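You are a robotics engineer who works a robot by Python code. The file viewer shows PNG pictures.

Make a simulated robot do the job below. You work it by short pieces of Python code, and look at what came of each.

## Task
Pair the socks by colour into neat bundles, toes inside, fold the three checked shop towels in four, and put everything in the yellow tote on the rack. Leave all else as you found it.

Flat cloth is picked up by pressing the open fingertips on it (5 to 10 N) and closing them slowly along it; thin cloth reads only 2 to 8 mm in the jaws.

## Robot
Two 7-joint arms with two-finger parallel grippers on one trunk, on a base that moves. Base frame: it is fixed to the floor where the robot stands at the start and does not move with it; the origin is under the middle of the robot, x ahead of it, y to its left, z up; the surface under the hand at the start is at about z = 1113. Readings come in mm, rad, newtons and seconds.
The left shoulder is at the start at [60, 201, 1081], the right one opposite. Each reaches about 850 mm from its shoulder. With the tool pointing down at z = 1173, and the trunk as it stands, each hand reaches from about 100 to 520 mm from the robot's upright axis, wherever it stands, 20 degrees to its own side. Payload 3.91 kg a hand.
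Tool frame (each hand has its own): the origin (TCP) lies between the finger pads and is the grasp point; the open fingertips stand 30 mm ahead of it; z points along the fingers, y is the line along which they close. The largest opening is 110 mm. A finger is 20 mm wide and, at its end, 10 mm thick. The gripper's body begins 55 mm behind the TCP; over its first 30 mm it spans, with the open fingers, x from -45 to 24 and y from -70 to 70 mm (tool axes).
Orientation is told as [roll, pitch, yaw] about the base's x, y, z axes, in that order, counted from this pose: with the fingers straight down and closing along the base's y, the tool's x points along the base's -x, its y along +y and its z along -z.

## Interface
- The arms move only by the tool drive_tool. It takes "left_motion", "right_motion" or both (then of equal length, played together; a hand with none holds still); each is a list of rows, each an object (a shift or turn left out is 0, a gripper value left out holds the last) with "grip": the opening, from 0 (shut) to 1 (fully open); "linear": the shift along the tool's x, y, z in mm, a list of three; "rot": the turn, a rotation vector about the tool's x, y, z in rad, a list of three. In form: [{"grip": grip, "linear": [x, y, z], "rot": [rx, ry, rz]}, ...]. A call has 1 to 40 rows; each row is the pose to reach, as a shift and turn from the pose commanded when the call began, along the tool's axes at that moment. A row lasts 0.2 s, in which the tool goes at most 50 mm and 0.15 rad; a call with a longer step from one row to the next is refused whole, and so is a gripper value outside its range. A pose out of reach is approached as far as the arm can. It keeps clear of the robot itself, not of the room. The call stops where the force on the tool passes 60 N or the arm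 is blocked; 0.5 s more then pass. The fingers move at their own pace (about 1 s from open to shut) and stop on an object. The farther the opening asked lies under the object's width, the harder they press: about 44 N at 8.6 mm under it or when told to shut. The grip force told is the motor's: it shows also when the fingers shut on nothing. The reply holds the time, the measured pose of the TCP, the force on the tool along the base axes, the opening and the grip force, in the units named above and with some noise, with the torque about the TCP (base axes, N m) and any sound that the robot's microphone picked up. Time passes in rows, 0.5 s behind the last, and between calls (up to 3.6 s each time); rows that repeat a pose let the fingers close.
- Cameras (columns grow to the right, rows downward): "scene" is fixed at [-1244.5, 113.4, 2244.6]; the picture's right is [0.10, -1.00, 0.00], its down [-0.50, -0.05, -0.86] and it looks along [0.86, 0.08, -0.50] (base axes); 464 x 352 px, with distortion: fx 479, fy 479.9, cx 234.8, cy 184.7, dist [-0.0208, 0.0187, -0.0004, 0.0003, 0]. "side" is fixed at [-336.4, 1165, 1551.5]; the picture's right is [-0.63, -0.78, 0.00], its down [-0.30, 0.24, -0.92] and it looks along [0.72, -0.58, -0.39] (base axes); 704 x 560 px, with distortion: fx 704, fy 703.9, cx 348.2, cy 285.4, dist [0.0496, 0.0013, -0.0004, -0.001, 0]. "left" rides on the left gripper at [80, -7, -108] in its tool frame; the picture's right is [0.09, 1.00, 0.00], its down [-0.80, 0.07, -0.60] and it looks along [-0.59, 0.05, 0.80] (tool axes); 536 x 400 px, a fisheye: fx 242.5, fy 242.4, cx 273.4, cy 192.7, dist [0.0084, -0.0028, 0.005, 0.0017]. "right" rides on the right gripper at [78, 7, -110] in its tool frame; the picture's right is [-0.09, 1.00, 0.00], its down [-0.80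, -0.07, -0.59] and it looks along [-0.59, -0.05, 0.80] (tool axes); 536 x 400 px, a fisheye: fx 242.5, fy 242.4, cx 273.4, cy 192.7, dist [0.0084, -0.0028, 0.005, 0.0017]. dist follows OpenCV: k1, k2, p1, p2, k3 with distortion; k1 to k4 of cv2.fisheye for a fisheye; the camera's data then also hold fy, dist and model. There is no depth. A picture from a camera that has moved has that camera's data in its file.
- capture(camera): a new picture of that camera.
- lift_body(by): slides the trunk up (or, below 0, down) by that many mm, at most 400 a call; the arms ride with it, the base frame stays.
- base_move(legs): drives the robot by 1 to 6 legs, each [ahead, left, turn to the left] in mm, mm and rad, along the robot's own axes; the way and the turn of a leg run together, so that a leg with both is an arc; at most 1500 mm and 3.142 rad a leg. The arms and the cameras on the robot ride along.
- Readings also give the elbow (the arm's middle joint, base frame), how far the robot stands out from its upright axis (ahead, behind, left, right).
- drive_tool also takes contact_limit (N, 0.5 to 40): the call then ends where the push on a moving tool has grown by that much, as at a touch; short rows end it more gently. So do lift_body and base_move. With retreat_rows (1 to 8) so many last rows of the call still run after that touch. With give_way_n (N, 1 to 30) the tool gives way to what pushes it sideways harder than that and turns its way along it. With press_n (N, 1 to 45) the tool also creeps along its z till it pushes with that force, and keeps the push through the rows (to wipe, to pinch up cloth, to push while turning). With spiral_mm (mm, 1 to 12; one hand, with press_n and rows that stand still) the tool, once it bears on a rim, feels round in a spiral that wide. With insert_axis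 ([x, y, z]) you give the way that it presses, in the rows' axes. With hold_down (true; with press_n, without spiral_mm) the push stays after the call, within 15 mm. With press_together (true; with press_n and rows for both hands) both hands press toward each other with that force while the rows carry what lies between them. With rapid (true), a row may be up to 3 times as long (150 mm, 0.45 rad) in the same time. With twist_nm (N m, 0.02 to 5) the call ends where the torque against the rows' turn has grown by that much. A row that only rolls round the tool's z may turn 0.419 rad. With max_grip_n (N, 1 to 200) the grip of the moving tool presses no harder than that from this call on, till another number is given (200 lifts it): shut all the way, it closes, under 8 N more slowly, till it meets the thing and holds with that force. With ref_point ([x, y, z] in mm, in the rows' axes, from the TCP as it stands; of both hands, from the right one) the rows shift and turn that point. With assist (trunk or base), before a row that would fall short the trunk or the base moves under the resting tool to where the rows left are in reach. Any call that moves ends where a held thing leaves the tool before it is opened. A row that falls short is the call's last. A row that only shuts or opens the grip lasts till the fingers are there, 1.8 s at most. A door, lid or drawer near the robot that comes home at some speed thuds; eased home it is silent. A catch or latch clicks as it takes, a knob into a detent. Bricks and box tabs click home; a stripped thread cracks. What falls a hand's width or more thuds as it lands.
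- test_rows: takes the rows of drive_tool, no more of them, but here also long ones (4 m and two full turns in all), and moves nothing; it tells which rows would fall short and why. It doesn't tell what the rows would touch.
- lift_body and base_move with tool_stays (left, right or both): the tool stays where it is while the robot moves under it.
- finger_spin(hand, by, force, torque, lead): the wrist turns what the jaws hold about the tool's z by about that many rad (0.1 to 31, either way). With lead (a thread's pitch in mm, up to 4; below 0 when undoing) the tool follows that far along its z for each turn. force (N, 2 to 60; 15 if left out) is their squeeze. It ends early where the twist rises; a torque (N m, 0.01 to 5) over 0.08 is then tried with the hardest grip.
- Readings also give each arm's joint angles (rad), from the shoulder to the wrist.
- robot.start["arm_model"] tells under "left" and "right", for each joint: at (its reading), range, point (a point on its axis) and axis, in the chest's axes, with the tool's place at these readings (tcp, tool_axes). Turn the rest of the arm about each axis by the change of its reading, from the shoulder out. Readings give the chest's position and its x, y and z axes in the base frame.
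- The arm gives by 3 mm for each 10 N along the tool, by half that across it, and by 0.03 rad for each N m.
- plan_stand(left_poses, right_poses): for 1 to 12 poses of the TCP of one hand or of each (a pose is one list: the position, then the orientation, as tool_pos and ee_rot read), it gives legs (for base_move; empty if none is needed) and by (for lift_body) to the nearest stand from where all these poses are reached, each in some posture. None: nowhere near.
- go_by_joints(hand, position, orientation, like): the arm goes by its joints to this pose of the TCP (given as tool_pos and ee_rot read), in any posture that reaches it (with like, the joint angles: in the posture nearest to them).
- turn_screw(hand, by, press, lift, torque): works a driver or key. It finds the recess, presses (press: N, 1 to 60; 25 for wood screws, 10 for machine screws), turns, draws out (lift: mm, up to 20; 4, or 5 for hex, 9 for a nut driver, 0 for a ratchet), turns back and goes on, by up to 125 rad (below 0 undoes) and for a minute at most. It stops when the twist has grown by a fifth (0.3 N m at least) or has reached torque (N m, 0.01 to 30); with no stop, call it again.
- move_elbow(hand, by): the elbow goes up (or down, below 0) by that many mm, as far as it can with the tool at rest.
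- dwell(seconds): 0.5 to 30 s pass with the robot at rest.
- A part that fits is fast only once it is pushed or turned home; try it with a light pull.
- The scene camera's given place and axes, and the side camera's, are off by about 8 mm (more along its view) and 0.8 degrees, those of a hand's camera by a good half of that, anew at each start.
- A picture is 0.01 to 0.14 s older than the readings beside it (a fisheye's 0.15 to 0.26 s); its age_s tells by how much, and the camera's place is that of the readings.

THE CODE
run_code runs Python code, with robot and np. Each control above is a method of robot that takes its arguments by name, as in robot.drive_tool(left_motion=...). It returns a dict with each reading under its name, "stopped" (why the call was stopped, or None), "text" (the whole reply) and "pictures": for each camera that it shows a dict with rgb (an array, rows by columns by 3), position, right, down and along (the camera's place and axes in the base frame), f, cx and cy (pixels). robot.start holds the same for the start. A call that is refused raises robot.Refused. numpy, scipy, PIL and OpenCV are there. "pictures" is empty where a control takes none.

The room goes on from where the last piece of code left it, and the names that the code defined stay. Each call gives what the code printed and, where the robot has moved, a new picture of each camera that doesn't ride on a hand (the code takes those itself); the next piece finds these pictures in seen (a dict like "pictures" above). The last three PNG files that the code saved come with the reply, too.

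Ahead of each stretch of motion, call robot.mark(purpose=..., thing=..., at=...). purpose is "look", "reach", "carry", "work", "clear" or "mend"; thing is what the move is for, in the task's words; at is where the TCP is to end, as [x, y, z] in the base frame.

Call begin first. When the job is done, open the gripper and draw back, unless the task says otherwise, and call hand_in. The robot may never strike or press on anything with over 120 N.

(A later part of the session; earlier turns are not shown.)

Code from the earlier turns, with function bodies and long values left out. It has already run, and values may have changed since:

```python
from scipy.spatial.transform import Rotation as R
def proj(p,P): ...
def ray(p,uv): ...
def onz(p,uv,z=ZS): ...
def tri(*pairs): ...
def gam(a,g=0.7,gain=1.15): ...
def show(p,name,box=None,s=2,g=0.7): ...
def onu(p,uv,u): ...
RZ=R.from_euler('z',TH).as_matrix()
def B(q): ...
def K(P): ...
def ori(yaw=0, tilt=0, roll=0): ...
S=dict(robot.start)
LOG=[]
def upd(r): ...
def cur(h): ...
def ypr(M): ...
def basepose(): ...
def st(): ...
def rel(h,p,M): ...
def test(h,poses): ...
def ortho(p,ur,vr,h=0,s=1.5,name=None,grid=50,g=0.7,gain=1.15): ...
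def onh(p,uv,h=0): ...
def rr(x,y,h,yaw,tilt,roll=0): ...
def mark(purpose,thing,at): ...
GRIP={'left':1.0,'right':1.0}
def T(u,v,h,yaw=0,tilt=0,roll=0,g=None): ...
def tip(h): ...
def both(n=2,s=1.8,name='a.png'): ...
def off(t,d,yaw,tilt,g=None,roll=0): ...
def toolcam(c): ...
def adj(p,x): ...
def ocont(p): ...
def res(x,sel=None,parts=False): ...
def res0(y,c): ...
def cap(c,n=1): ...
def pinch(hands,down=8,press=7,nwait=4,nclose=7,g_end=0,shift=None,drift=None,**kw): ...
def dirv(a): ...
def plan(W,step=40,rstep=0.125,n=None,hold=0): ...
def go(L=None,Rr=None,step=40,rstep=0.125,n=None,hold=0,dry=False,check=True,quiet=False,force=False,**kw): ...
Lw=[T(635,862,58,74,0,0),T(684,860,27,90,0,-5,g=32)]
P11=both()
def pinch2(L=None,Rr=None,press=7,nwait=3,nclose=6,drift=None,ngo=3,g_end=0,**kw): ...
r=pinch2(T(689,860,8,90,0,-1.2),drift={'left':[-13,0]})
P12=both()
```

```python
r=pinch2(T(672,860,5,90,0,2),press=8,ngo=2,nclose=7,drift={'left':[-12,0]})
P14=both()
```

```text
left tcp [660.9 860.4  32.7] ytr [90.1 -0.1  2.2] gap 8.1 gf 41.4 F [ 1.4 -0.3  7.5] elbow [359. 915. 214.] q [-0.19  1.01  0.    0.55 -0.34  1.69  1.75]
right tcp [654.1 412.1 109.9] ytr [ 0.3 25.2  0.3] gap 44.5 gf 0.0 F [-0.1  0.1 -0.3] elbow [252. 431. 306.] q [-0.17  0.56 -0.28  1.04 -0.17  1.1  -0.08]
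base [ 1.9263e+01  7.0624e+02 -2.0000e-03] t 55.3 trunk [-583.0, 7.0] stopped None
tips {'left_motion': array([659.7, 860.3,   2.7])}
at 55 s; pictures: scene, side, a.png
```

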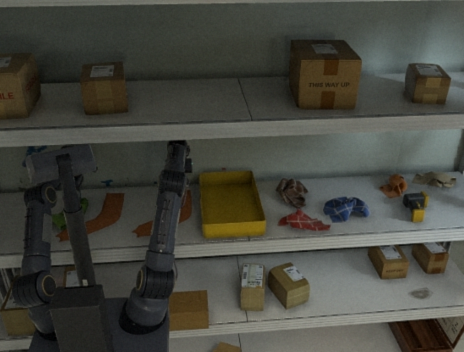

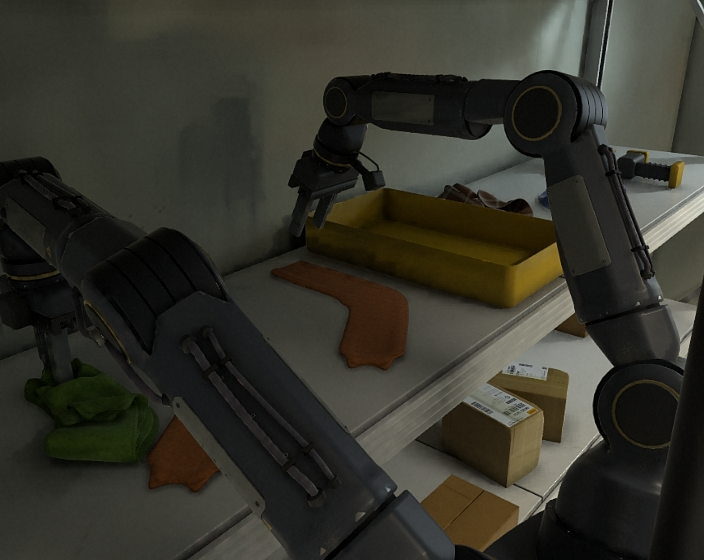

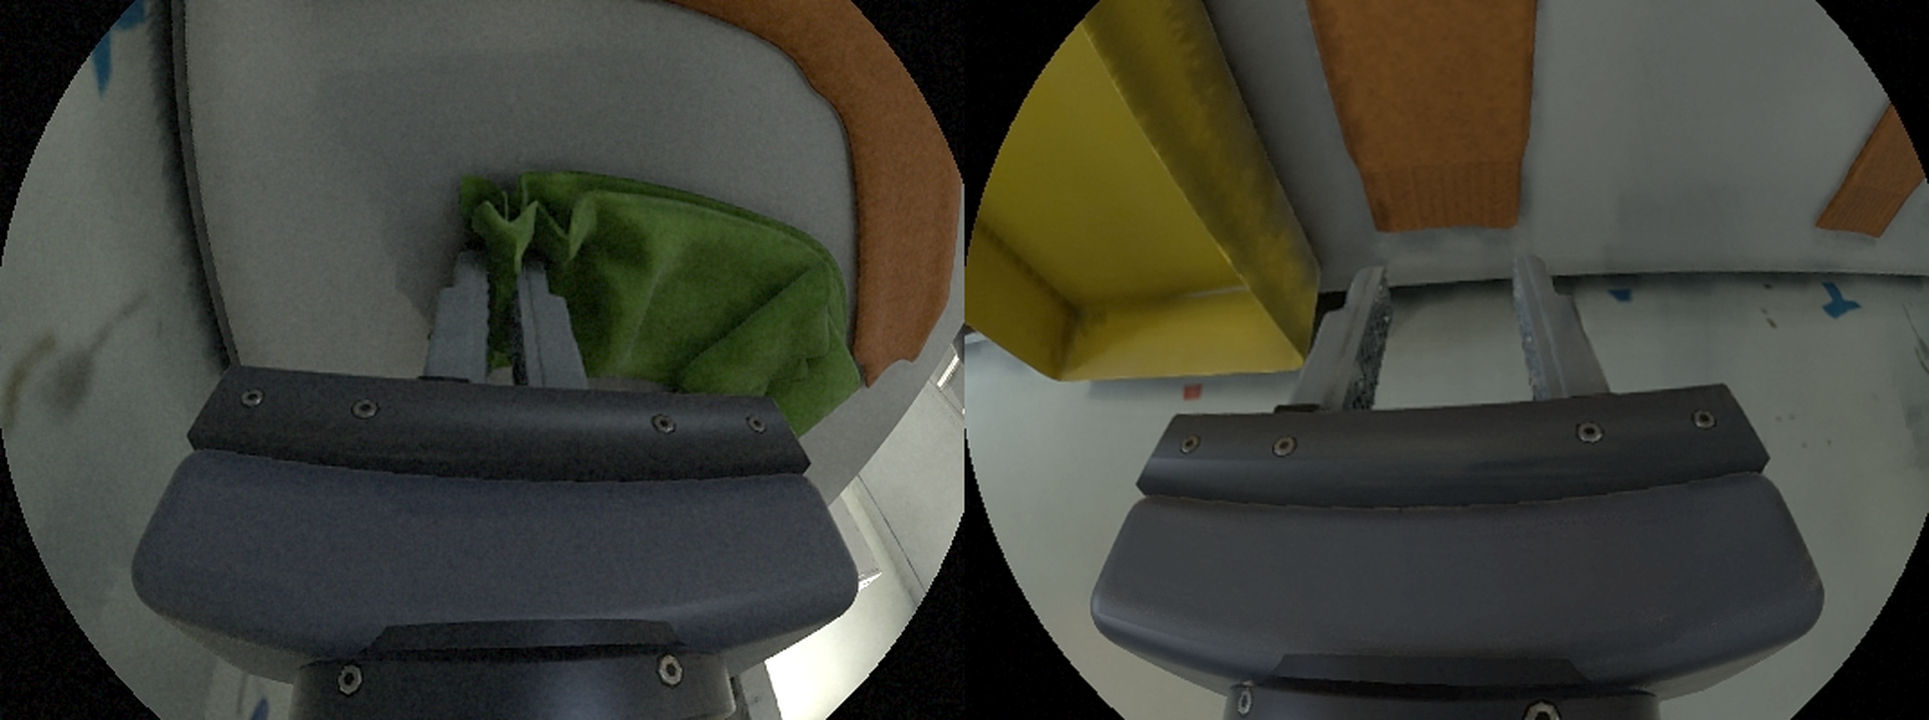

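```python
Lw=[T(646,860,44,87,0,-8),T(606,866,78,76,0,-25),T(565,879,70,63,0,-42),T(532,893,43,56,0,-52)]
go(Lw,dry=True)
mark('work','green socks, fold the cuffs over',Lw[-1][0])
go(Lw,step=20)
P15=both()
show(cap('side',2),'b.png',(0,300,260,520),s=4)
```

```text
12 rows: every row is in reach
left tcp [512.  907.2  56.8] ytr [ 55.7  -0.  -52.1] gap 7.0 gf 36.7 F [-0.3 -0.  -0.6] elbow [ 107. 1031.  338.] q [0.41 0.09 0.32 2.01 0.66 0.42 0.21]
right tcp [654.3 412.8 109.9] ytr [ 0.3 25.2  0.2] gap 44.5 gf 0.1 F [-0.2  0.1 -0.2] elbow [253. 431. 306.] q [-0.17  0.56 -0.27  1.04 -0.17  1.1  -0.08]
base [ 1.91440e+01  7.06163e+02 -2.00000e-03] t 58.6 trunk [-583.0, 7.0] stopped None
at 59 s; pictures: scene, side, a.png, b.png
```

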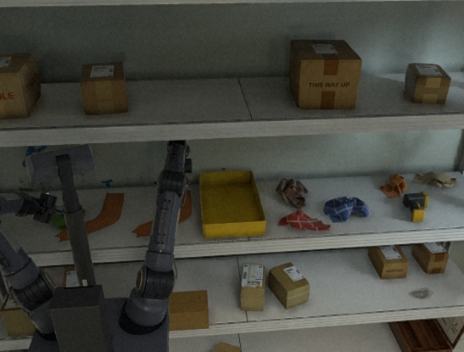

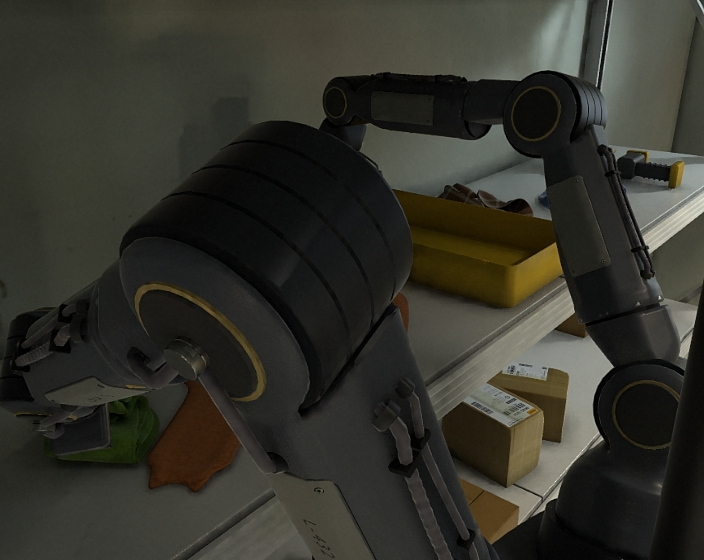

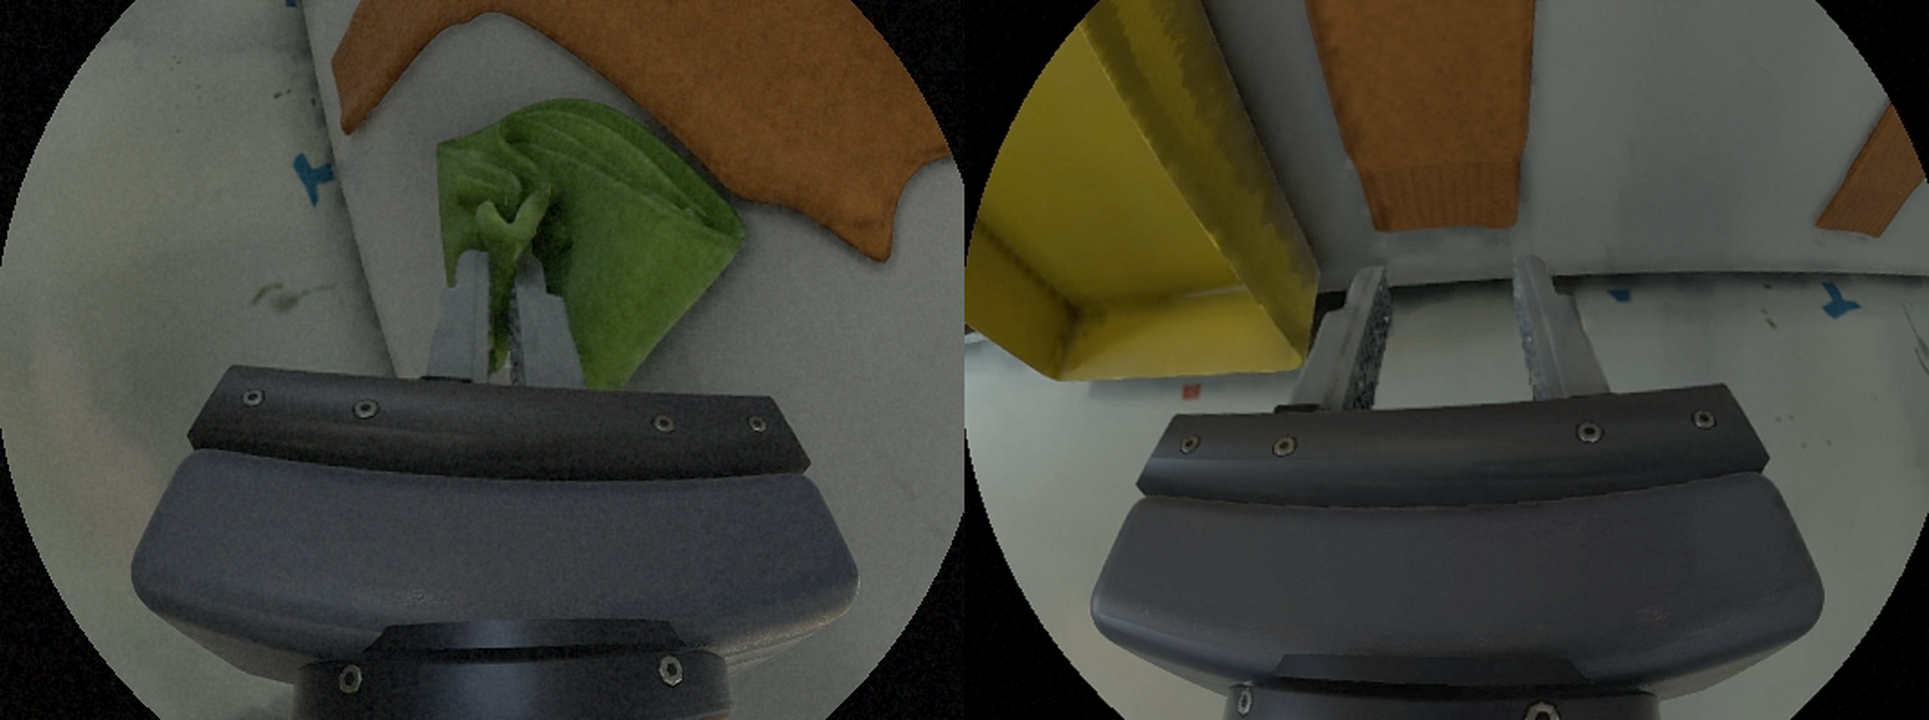

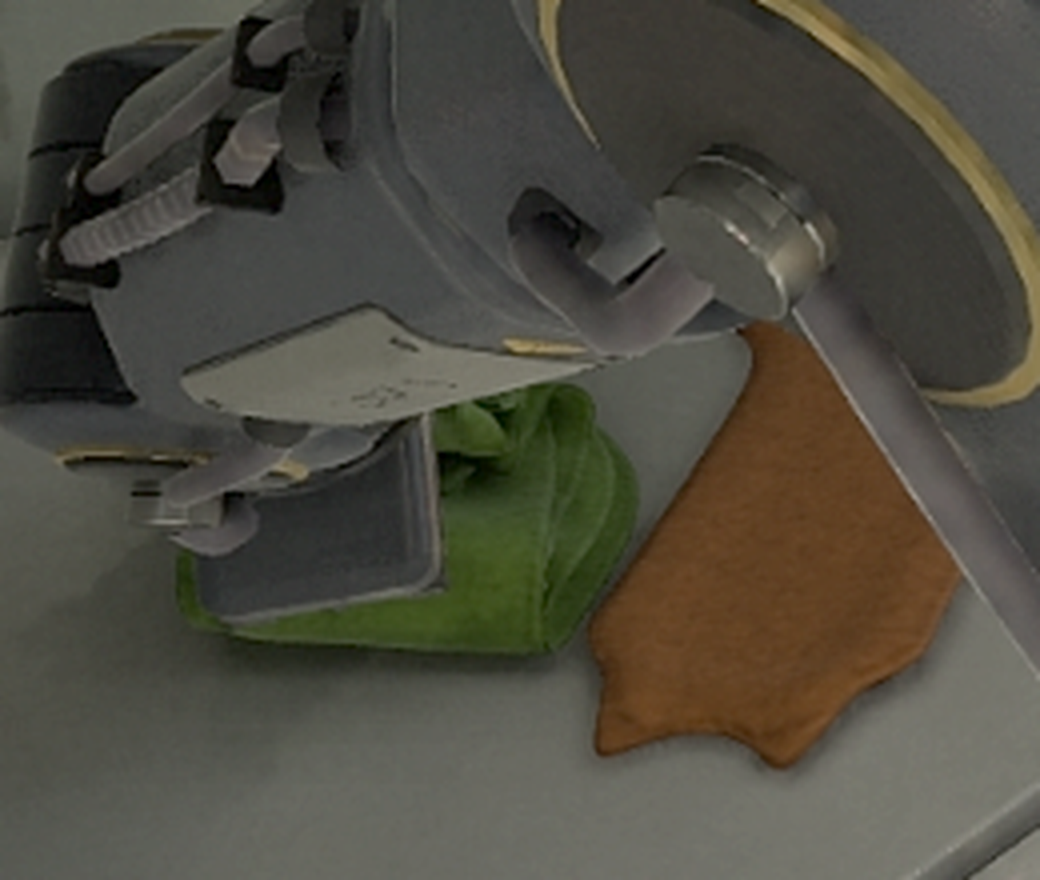

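```python
go([T(511,908,36,55,0,-56)],step=10,n=4,quiet=True)
P16=both(name='c.png')
print(np.round(np.array(S['left_ft_force'])@RZ,1),S['left_finger_gap'])
```

```text
[-0.  -0.2 -0.7] 7.0
at 60 s; pictures: scene, side, c.png
```

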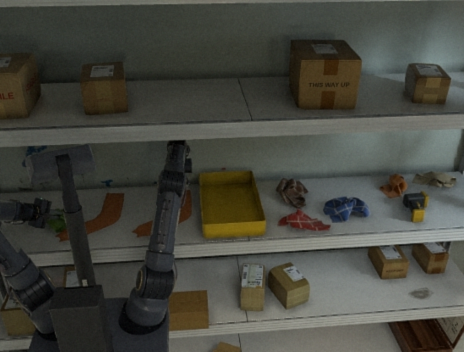

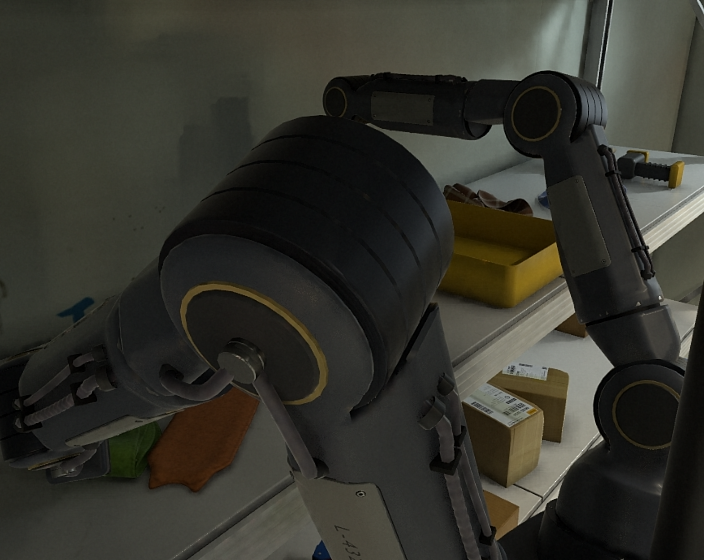

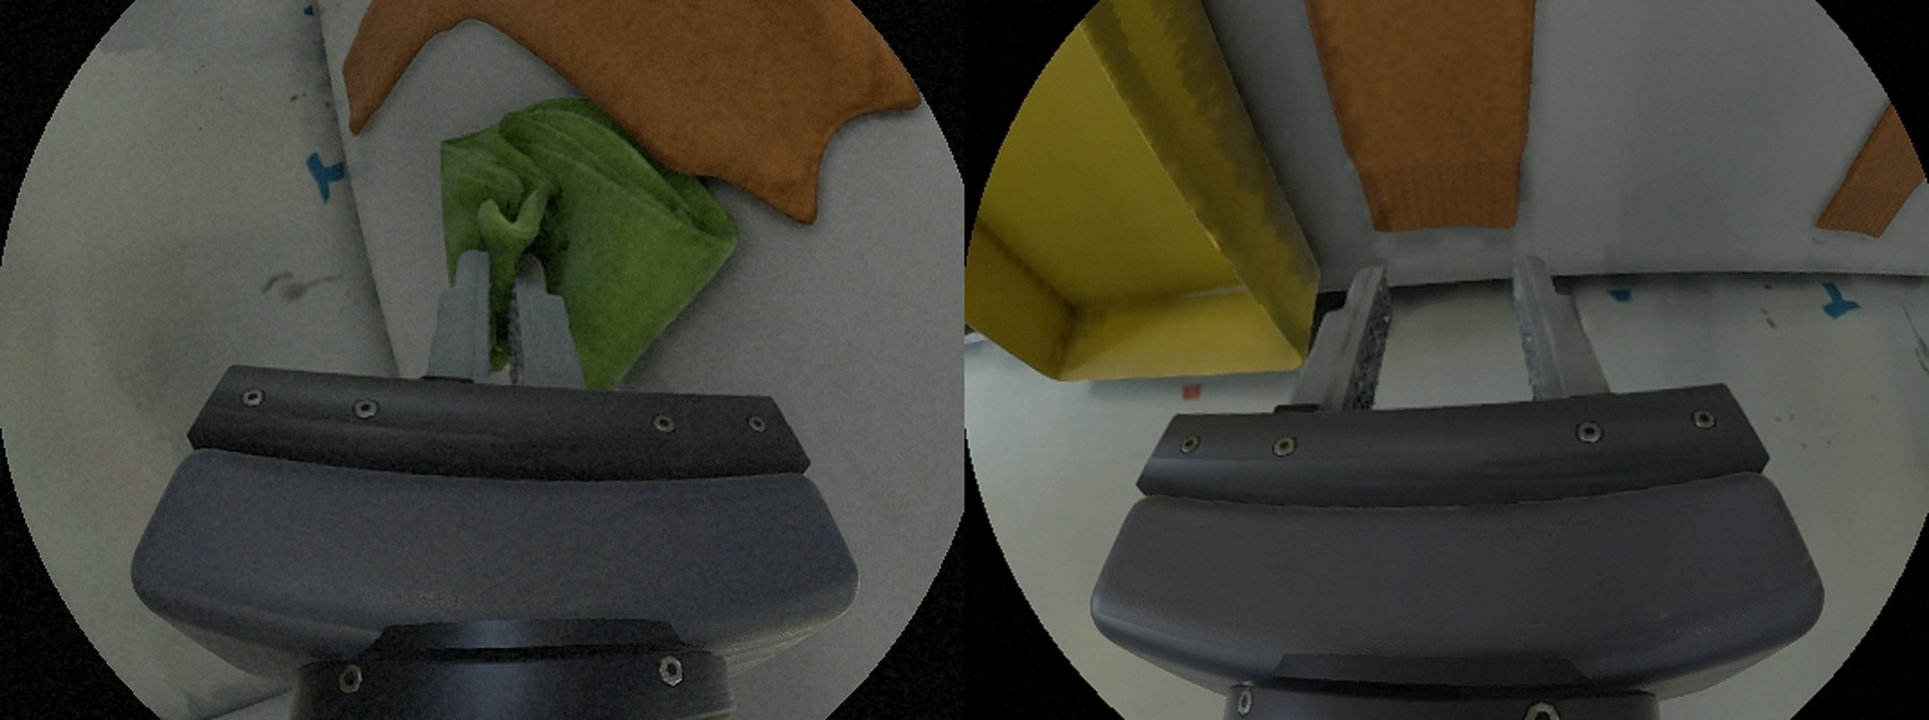

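```python
mark('clear','green socks',(440,955,75))
go([T(509,909,40,55,0,-56,g=24),T(488,924,45,55,0,-55,g=26),T(462,942,60,55,0,-48,g=30)],step=10,n=8,quiet=True)
P17=both(name='c.png')
```

```text
at 62 s; pictures: scene, side, c.png
```

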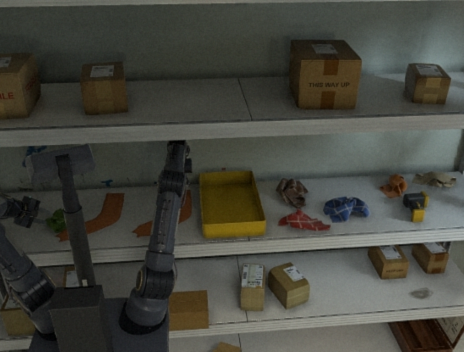

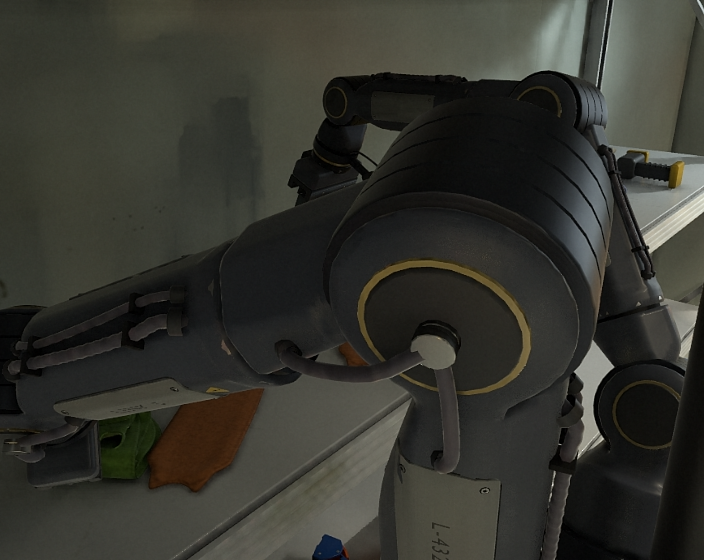

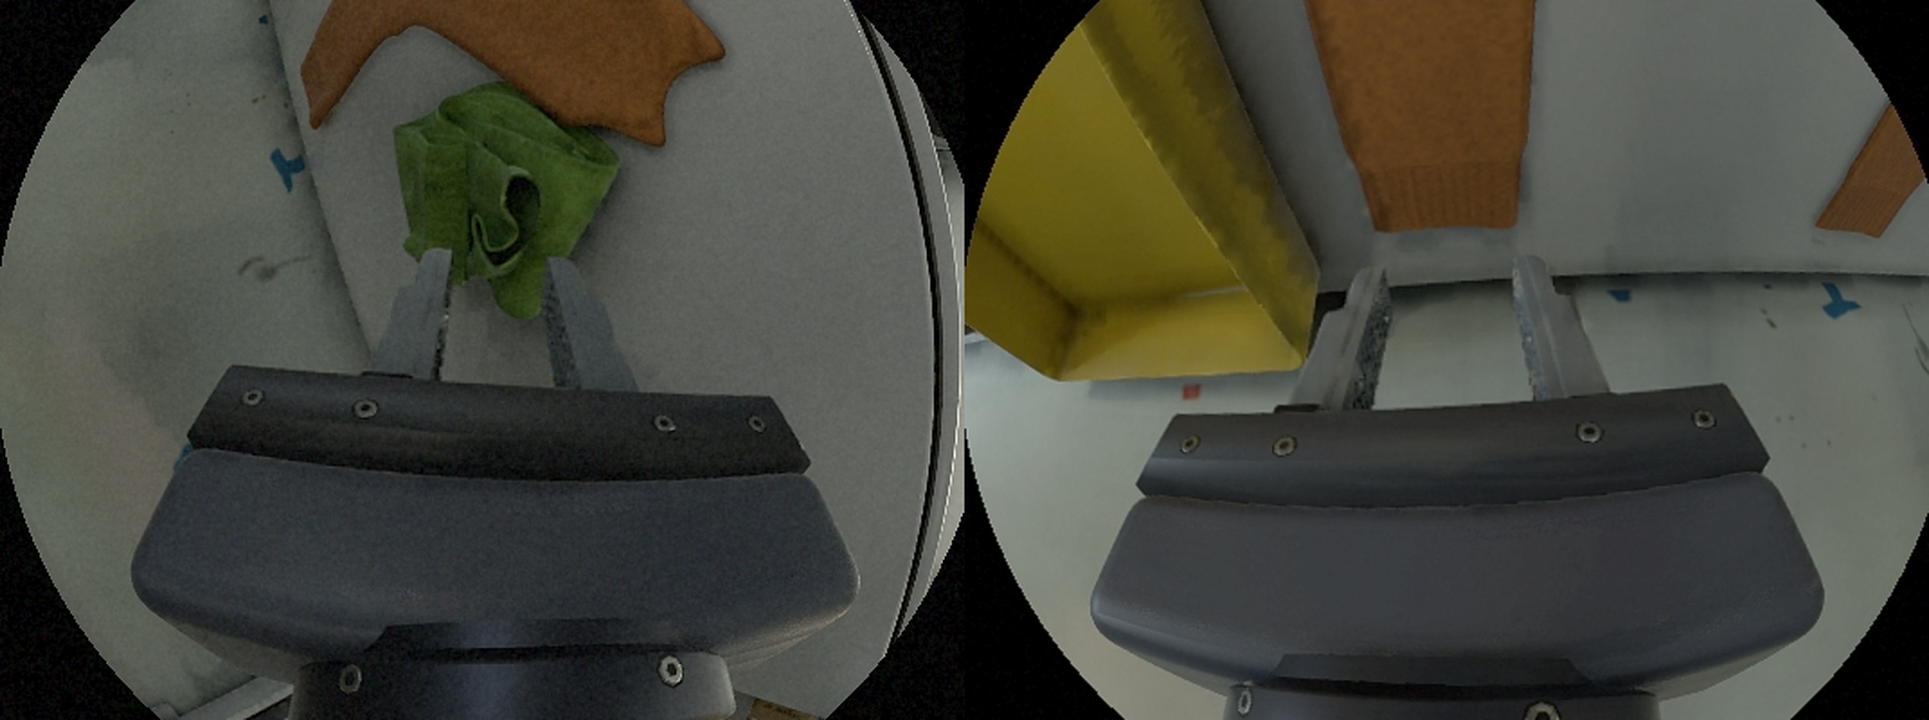

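```python
p=cap('left',6); show(p,'a.png',(190,20,380,200),s=6,g=0.55)
show(cap('side',4),'b.png',(60,380,200,510),s=7,g=0.55)
ortho(p,(400,640),(800,1020),h=30,s=3.5,grid=20,name='c.png',g=0.55)
```

```text
at 62 s; pictures: a.png, b.png, c.png
```

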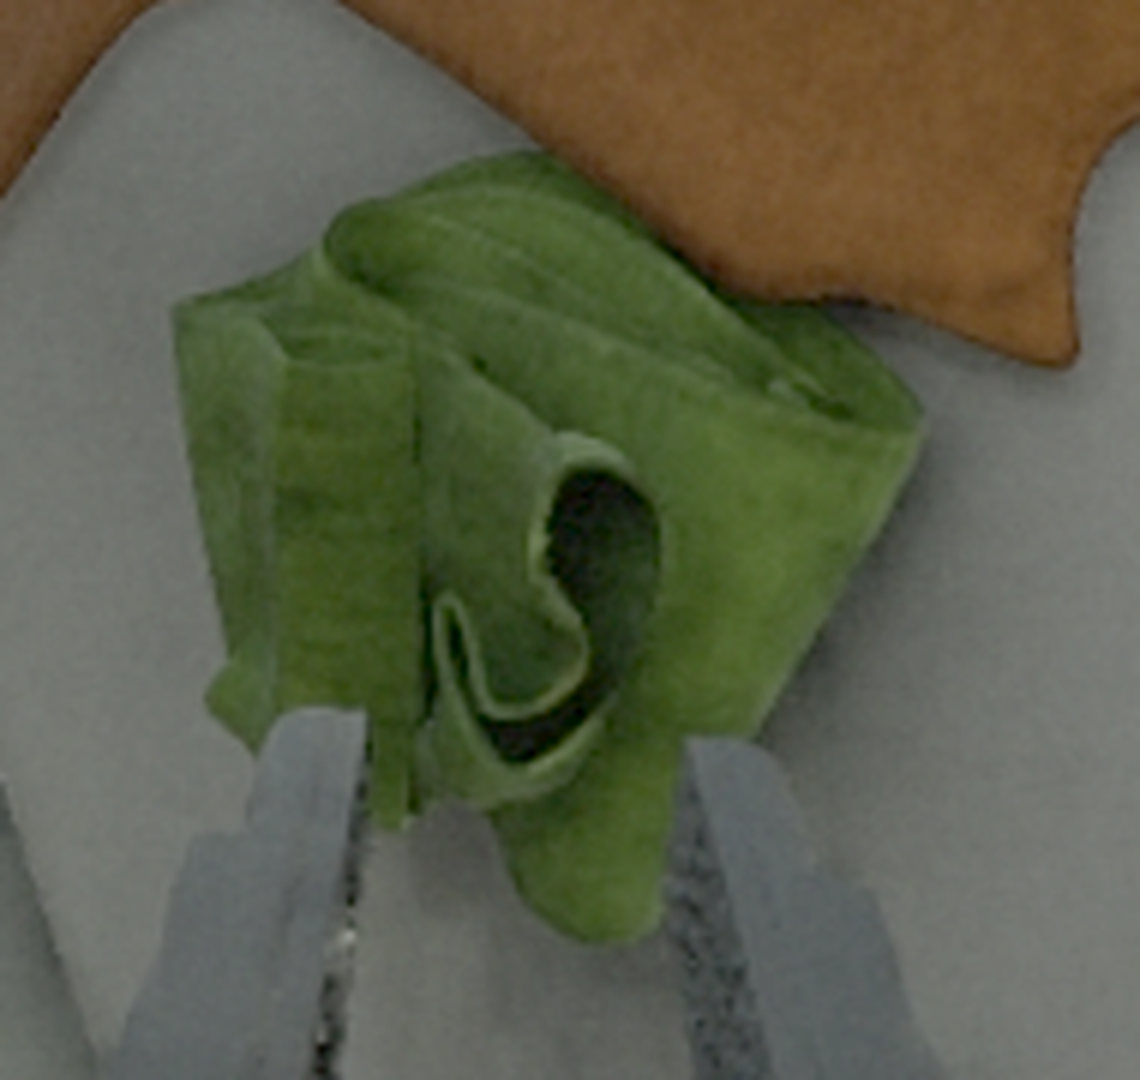

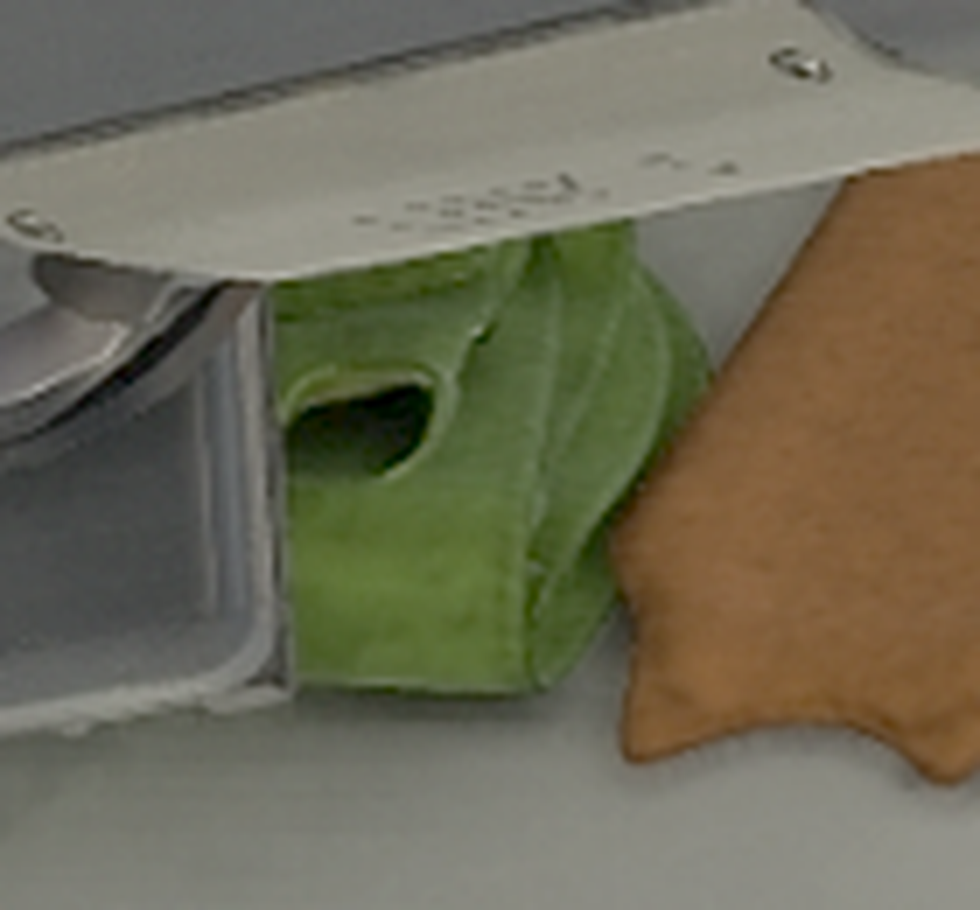

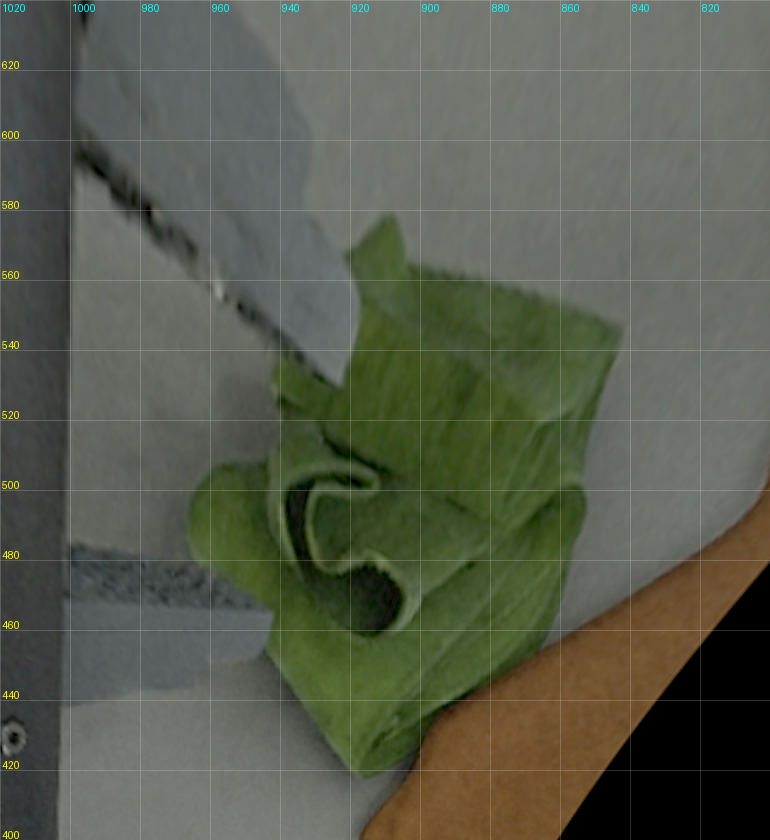

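```python
Lw=[T(490,925,78,58,0,-30,g=20),T(560,880,76,65,0,0,g=2)]
mark('work','green socks, smooth the cuff',Lw[-1][0])
go(Lw,step=30)
p2=cap('left',6); show(p2,'a.png',(200,20,420,220),s=5.5,g=0.55)
s2=cap('side',4); show(s2,'b.png',(20,350,200,510),s=6,g=0.55)
ortho(p2,(400,640),(800,1020),h=30,s=3.5,grid=20,name='c.png',g=0.55)
```

```text
left tcp [559.8 878.3 106.4] ytr [65.   0.1  0.2] gap 0.0 gf 33.9 F [-0.3 -0.3 -0.3] elbow [ 276. 1011.  279.] q [ 0.07  0.63  0.6   1.08 -0.65  1.68  1.57]
right tcp [654.  412.5 110.1] ytr [ 0.3 25.2  0.3] gap 44.5 gf 0.0 F [-0.3  0.2 -0.1] elbow [252. 431. 307.] q [-0.17  0.56 -0.28  1.04 -0.17  1.1  -0.08]
base [ 1.91440e+01  7.06163e+02 -2.00000e-03] t 64.5 trunk [-583.0, 7.0] stopped None
at 65 s; pictures: scene, side, a.png, b.png, c.png
```

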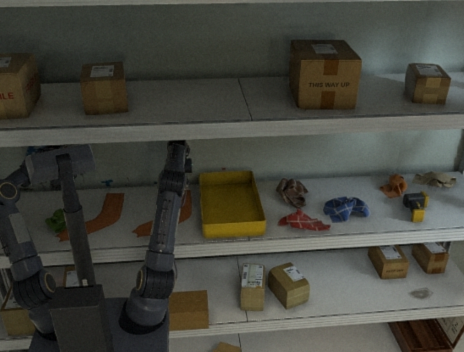

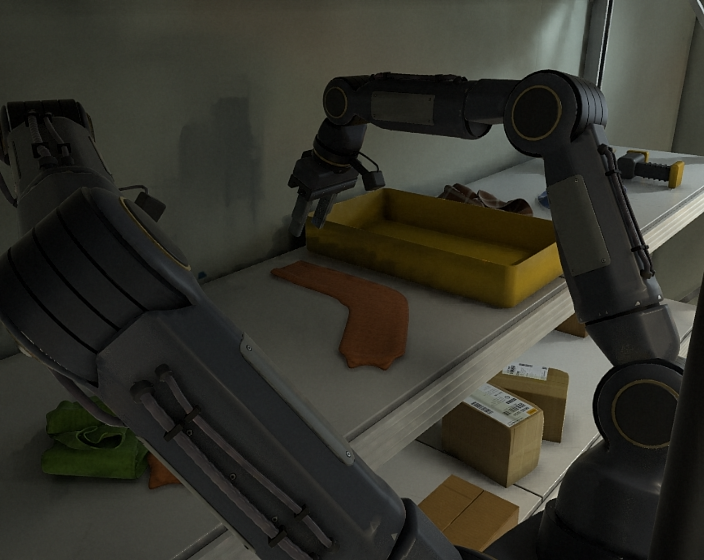

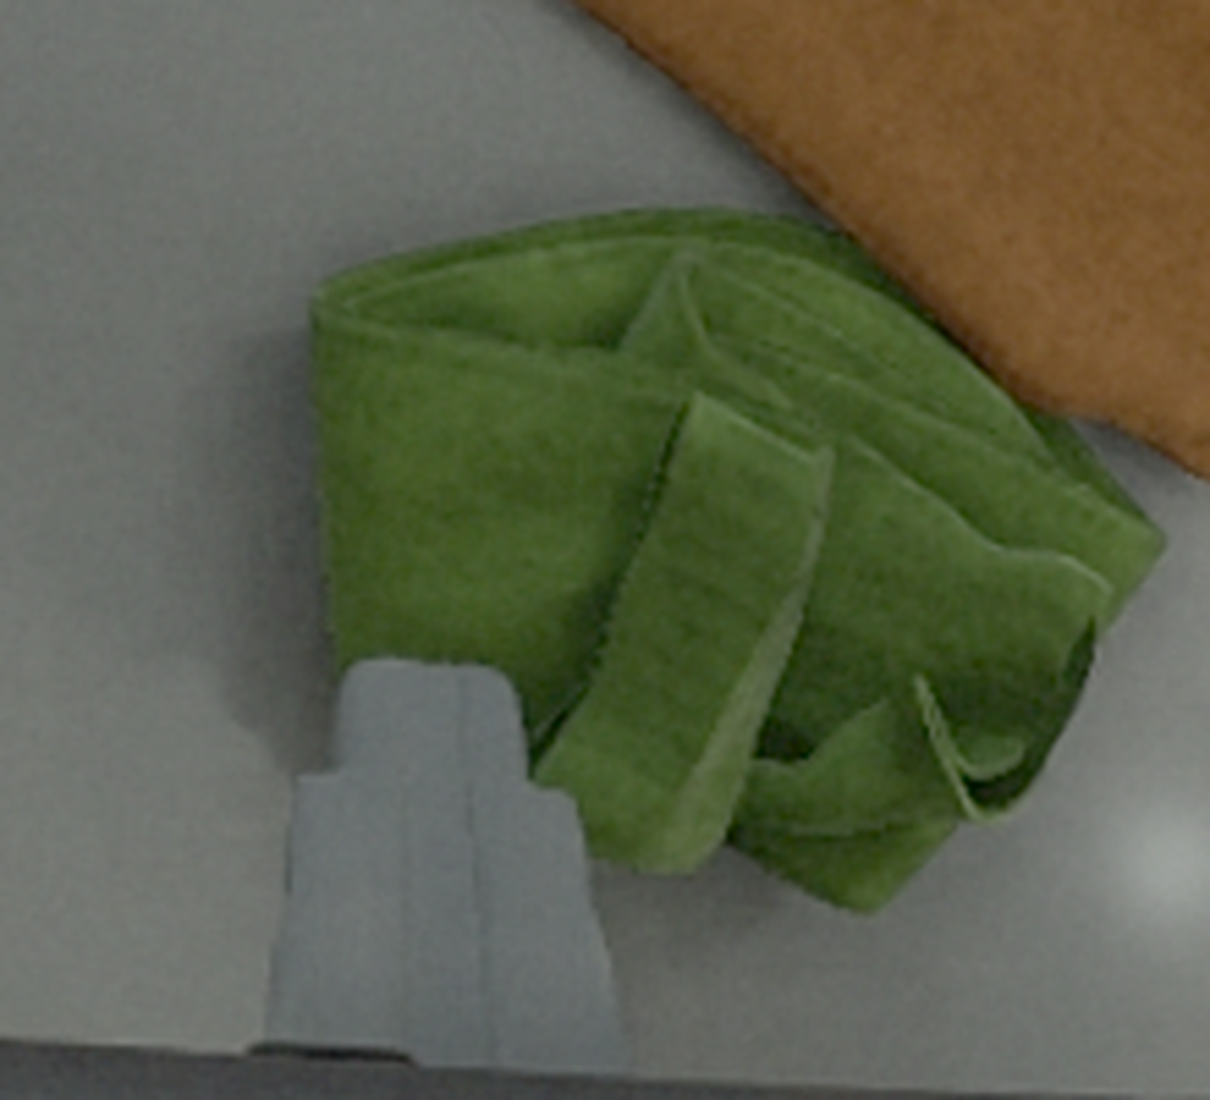

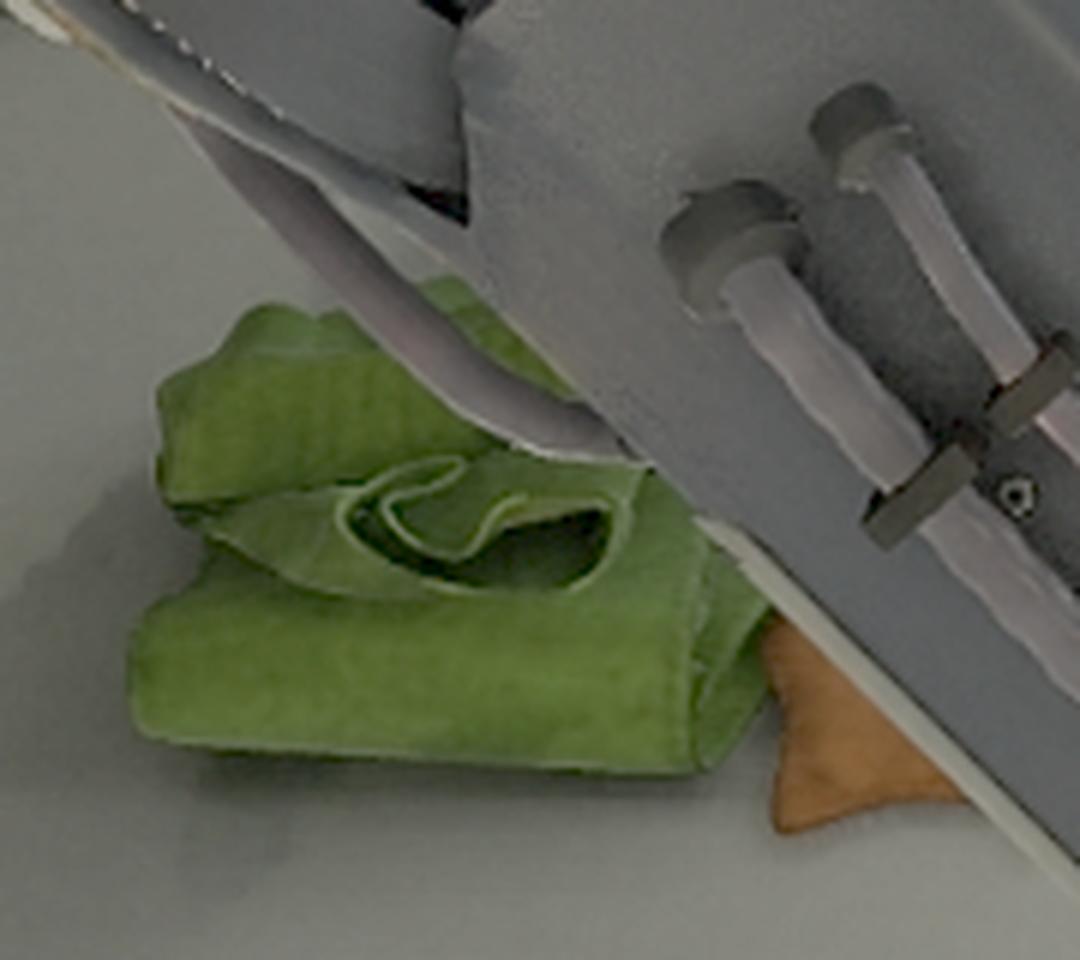

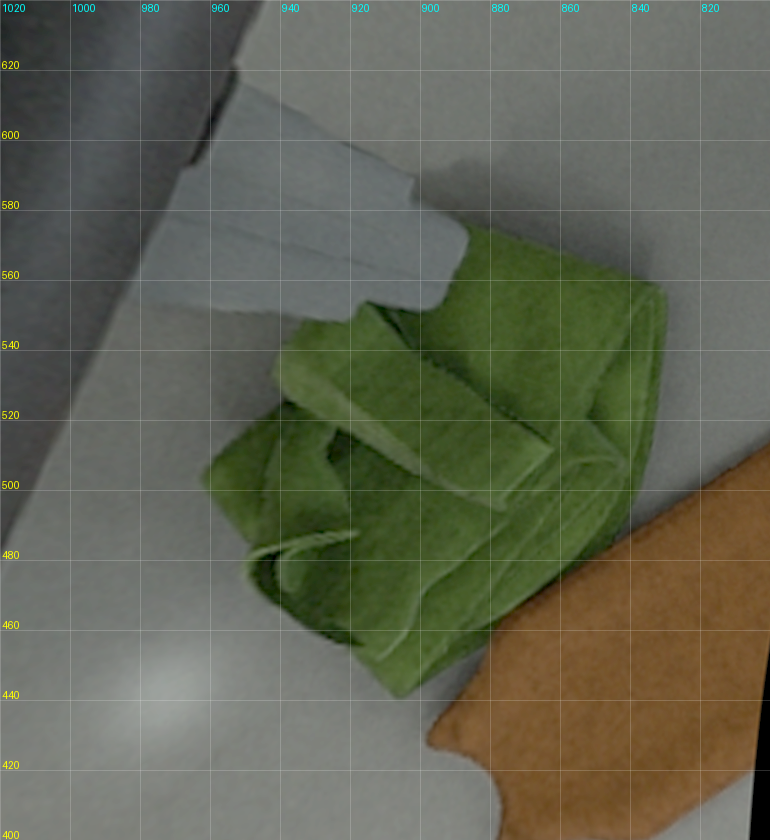

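```python
def px(x,y,s,o): return ((x+0.5)/s-0.5+o[0],(y+0.5)/s-0.5+o[1])
A=lambda x,y:(p,px(x,y,6,(190,20))); Bq=lambda x,y:(p2,px(x,y,5.5,(200,20))); C=lambda x,y:(s2,px(x,y,6,(20,350)))
for nm,prs in dict(c1=[A(283,358),Bq(830,458)],c1b=[A(262,322),Bq(697,395)],c1c=[A(283,358),Bq(697,395)],c2=[A(408,345),Bq(830,458)],back=[A(175,312),Bq(315,300)],toefold=[A(920,425),Bq(1162,540),C(697,770)],cufftip=[A(447,597),Bq(920,678),C(462,460)],cuffb=[A(520,768),Bq(975,815),C(342,510)],leftb=[Bq(680,870),C(165,495)],leftc=[Bq(690,868),C(160,390)],rid=[Bq(535,778),C(265,305)]).items():
    X,e=tri(*prs); print(nm,np.round(K(X)),np.round(e,1))
```

```text
c1 [499. 873.  45.] [1. 1.]
c1b [513. 861.  36.] [0.6 0.6]
c1c [514. 865.  33.] [3.2 3.2]
c2 [494. 877.  28.] [1.2 1.2]
back [560. 835.  20.] [1.9 1.9]
toefold [430. 914.   9.] [1.  2.3 2.8]
cufftip [489. 913.  40.] [1.7 0.6 1.9]
cuffb [484. 937.  44.] [2.8 1.5 3. ]
leftb [534. 940.  30.] [1.3 1.3]
leftc [535. 934.  45.] [2.8 2.8]
rid [552. 908.  43.] [0.2 0.2]
at 65 s; pictures: none, as the robot has not moved
```

```python
Lw=[T(556,868,44,56,0,0,g=0),T(548,874,34,54,0,0),T(526,890,35,53,0,-4),T(503,907,40,53,0,-10),T(478,925,47,53,0,-14),T(462,936,70,53,0,-10)]
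go(Lw,step=12)
p2=cap('left',6); show(p2,'a.png',(130,20,350,220),s=5.5,g=0.55)
s2=cap('side',4); show(s2,'b.png',(20,350,200,510),s=6,g=0.55)
```

```text
left tcp [458.2 939.9  98.2] ytr [ 52.9   0.2 -10.5] gap 0.0 gf 33.9 F [-0.1 -0.3 -0.5] elbow [ 126. 1044.  330.] q [ 0.52  0.16  0.72  1.63 -0.38  1.3   1.18]
right tcp [654.4 412.9 109.9] ytr [ 0.3 25.2  0.2] gap 44.5 gf 0.2 F [-0.3  0.1 -0.3] elbow [253. 431. 306.] q [-0.17  0.56 -0.27  1.04 -0.17  1.1  -0.08]
base [ 1.91440e+01  7.06163e+02 -2.00000e-03] t 68.4 trunk [-583.0, 7.0] stopped None
at 68 s; pictures: scene, side, a.png, b.png
```

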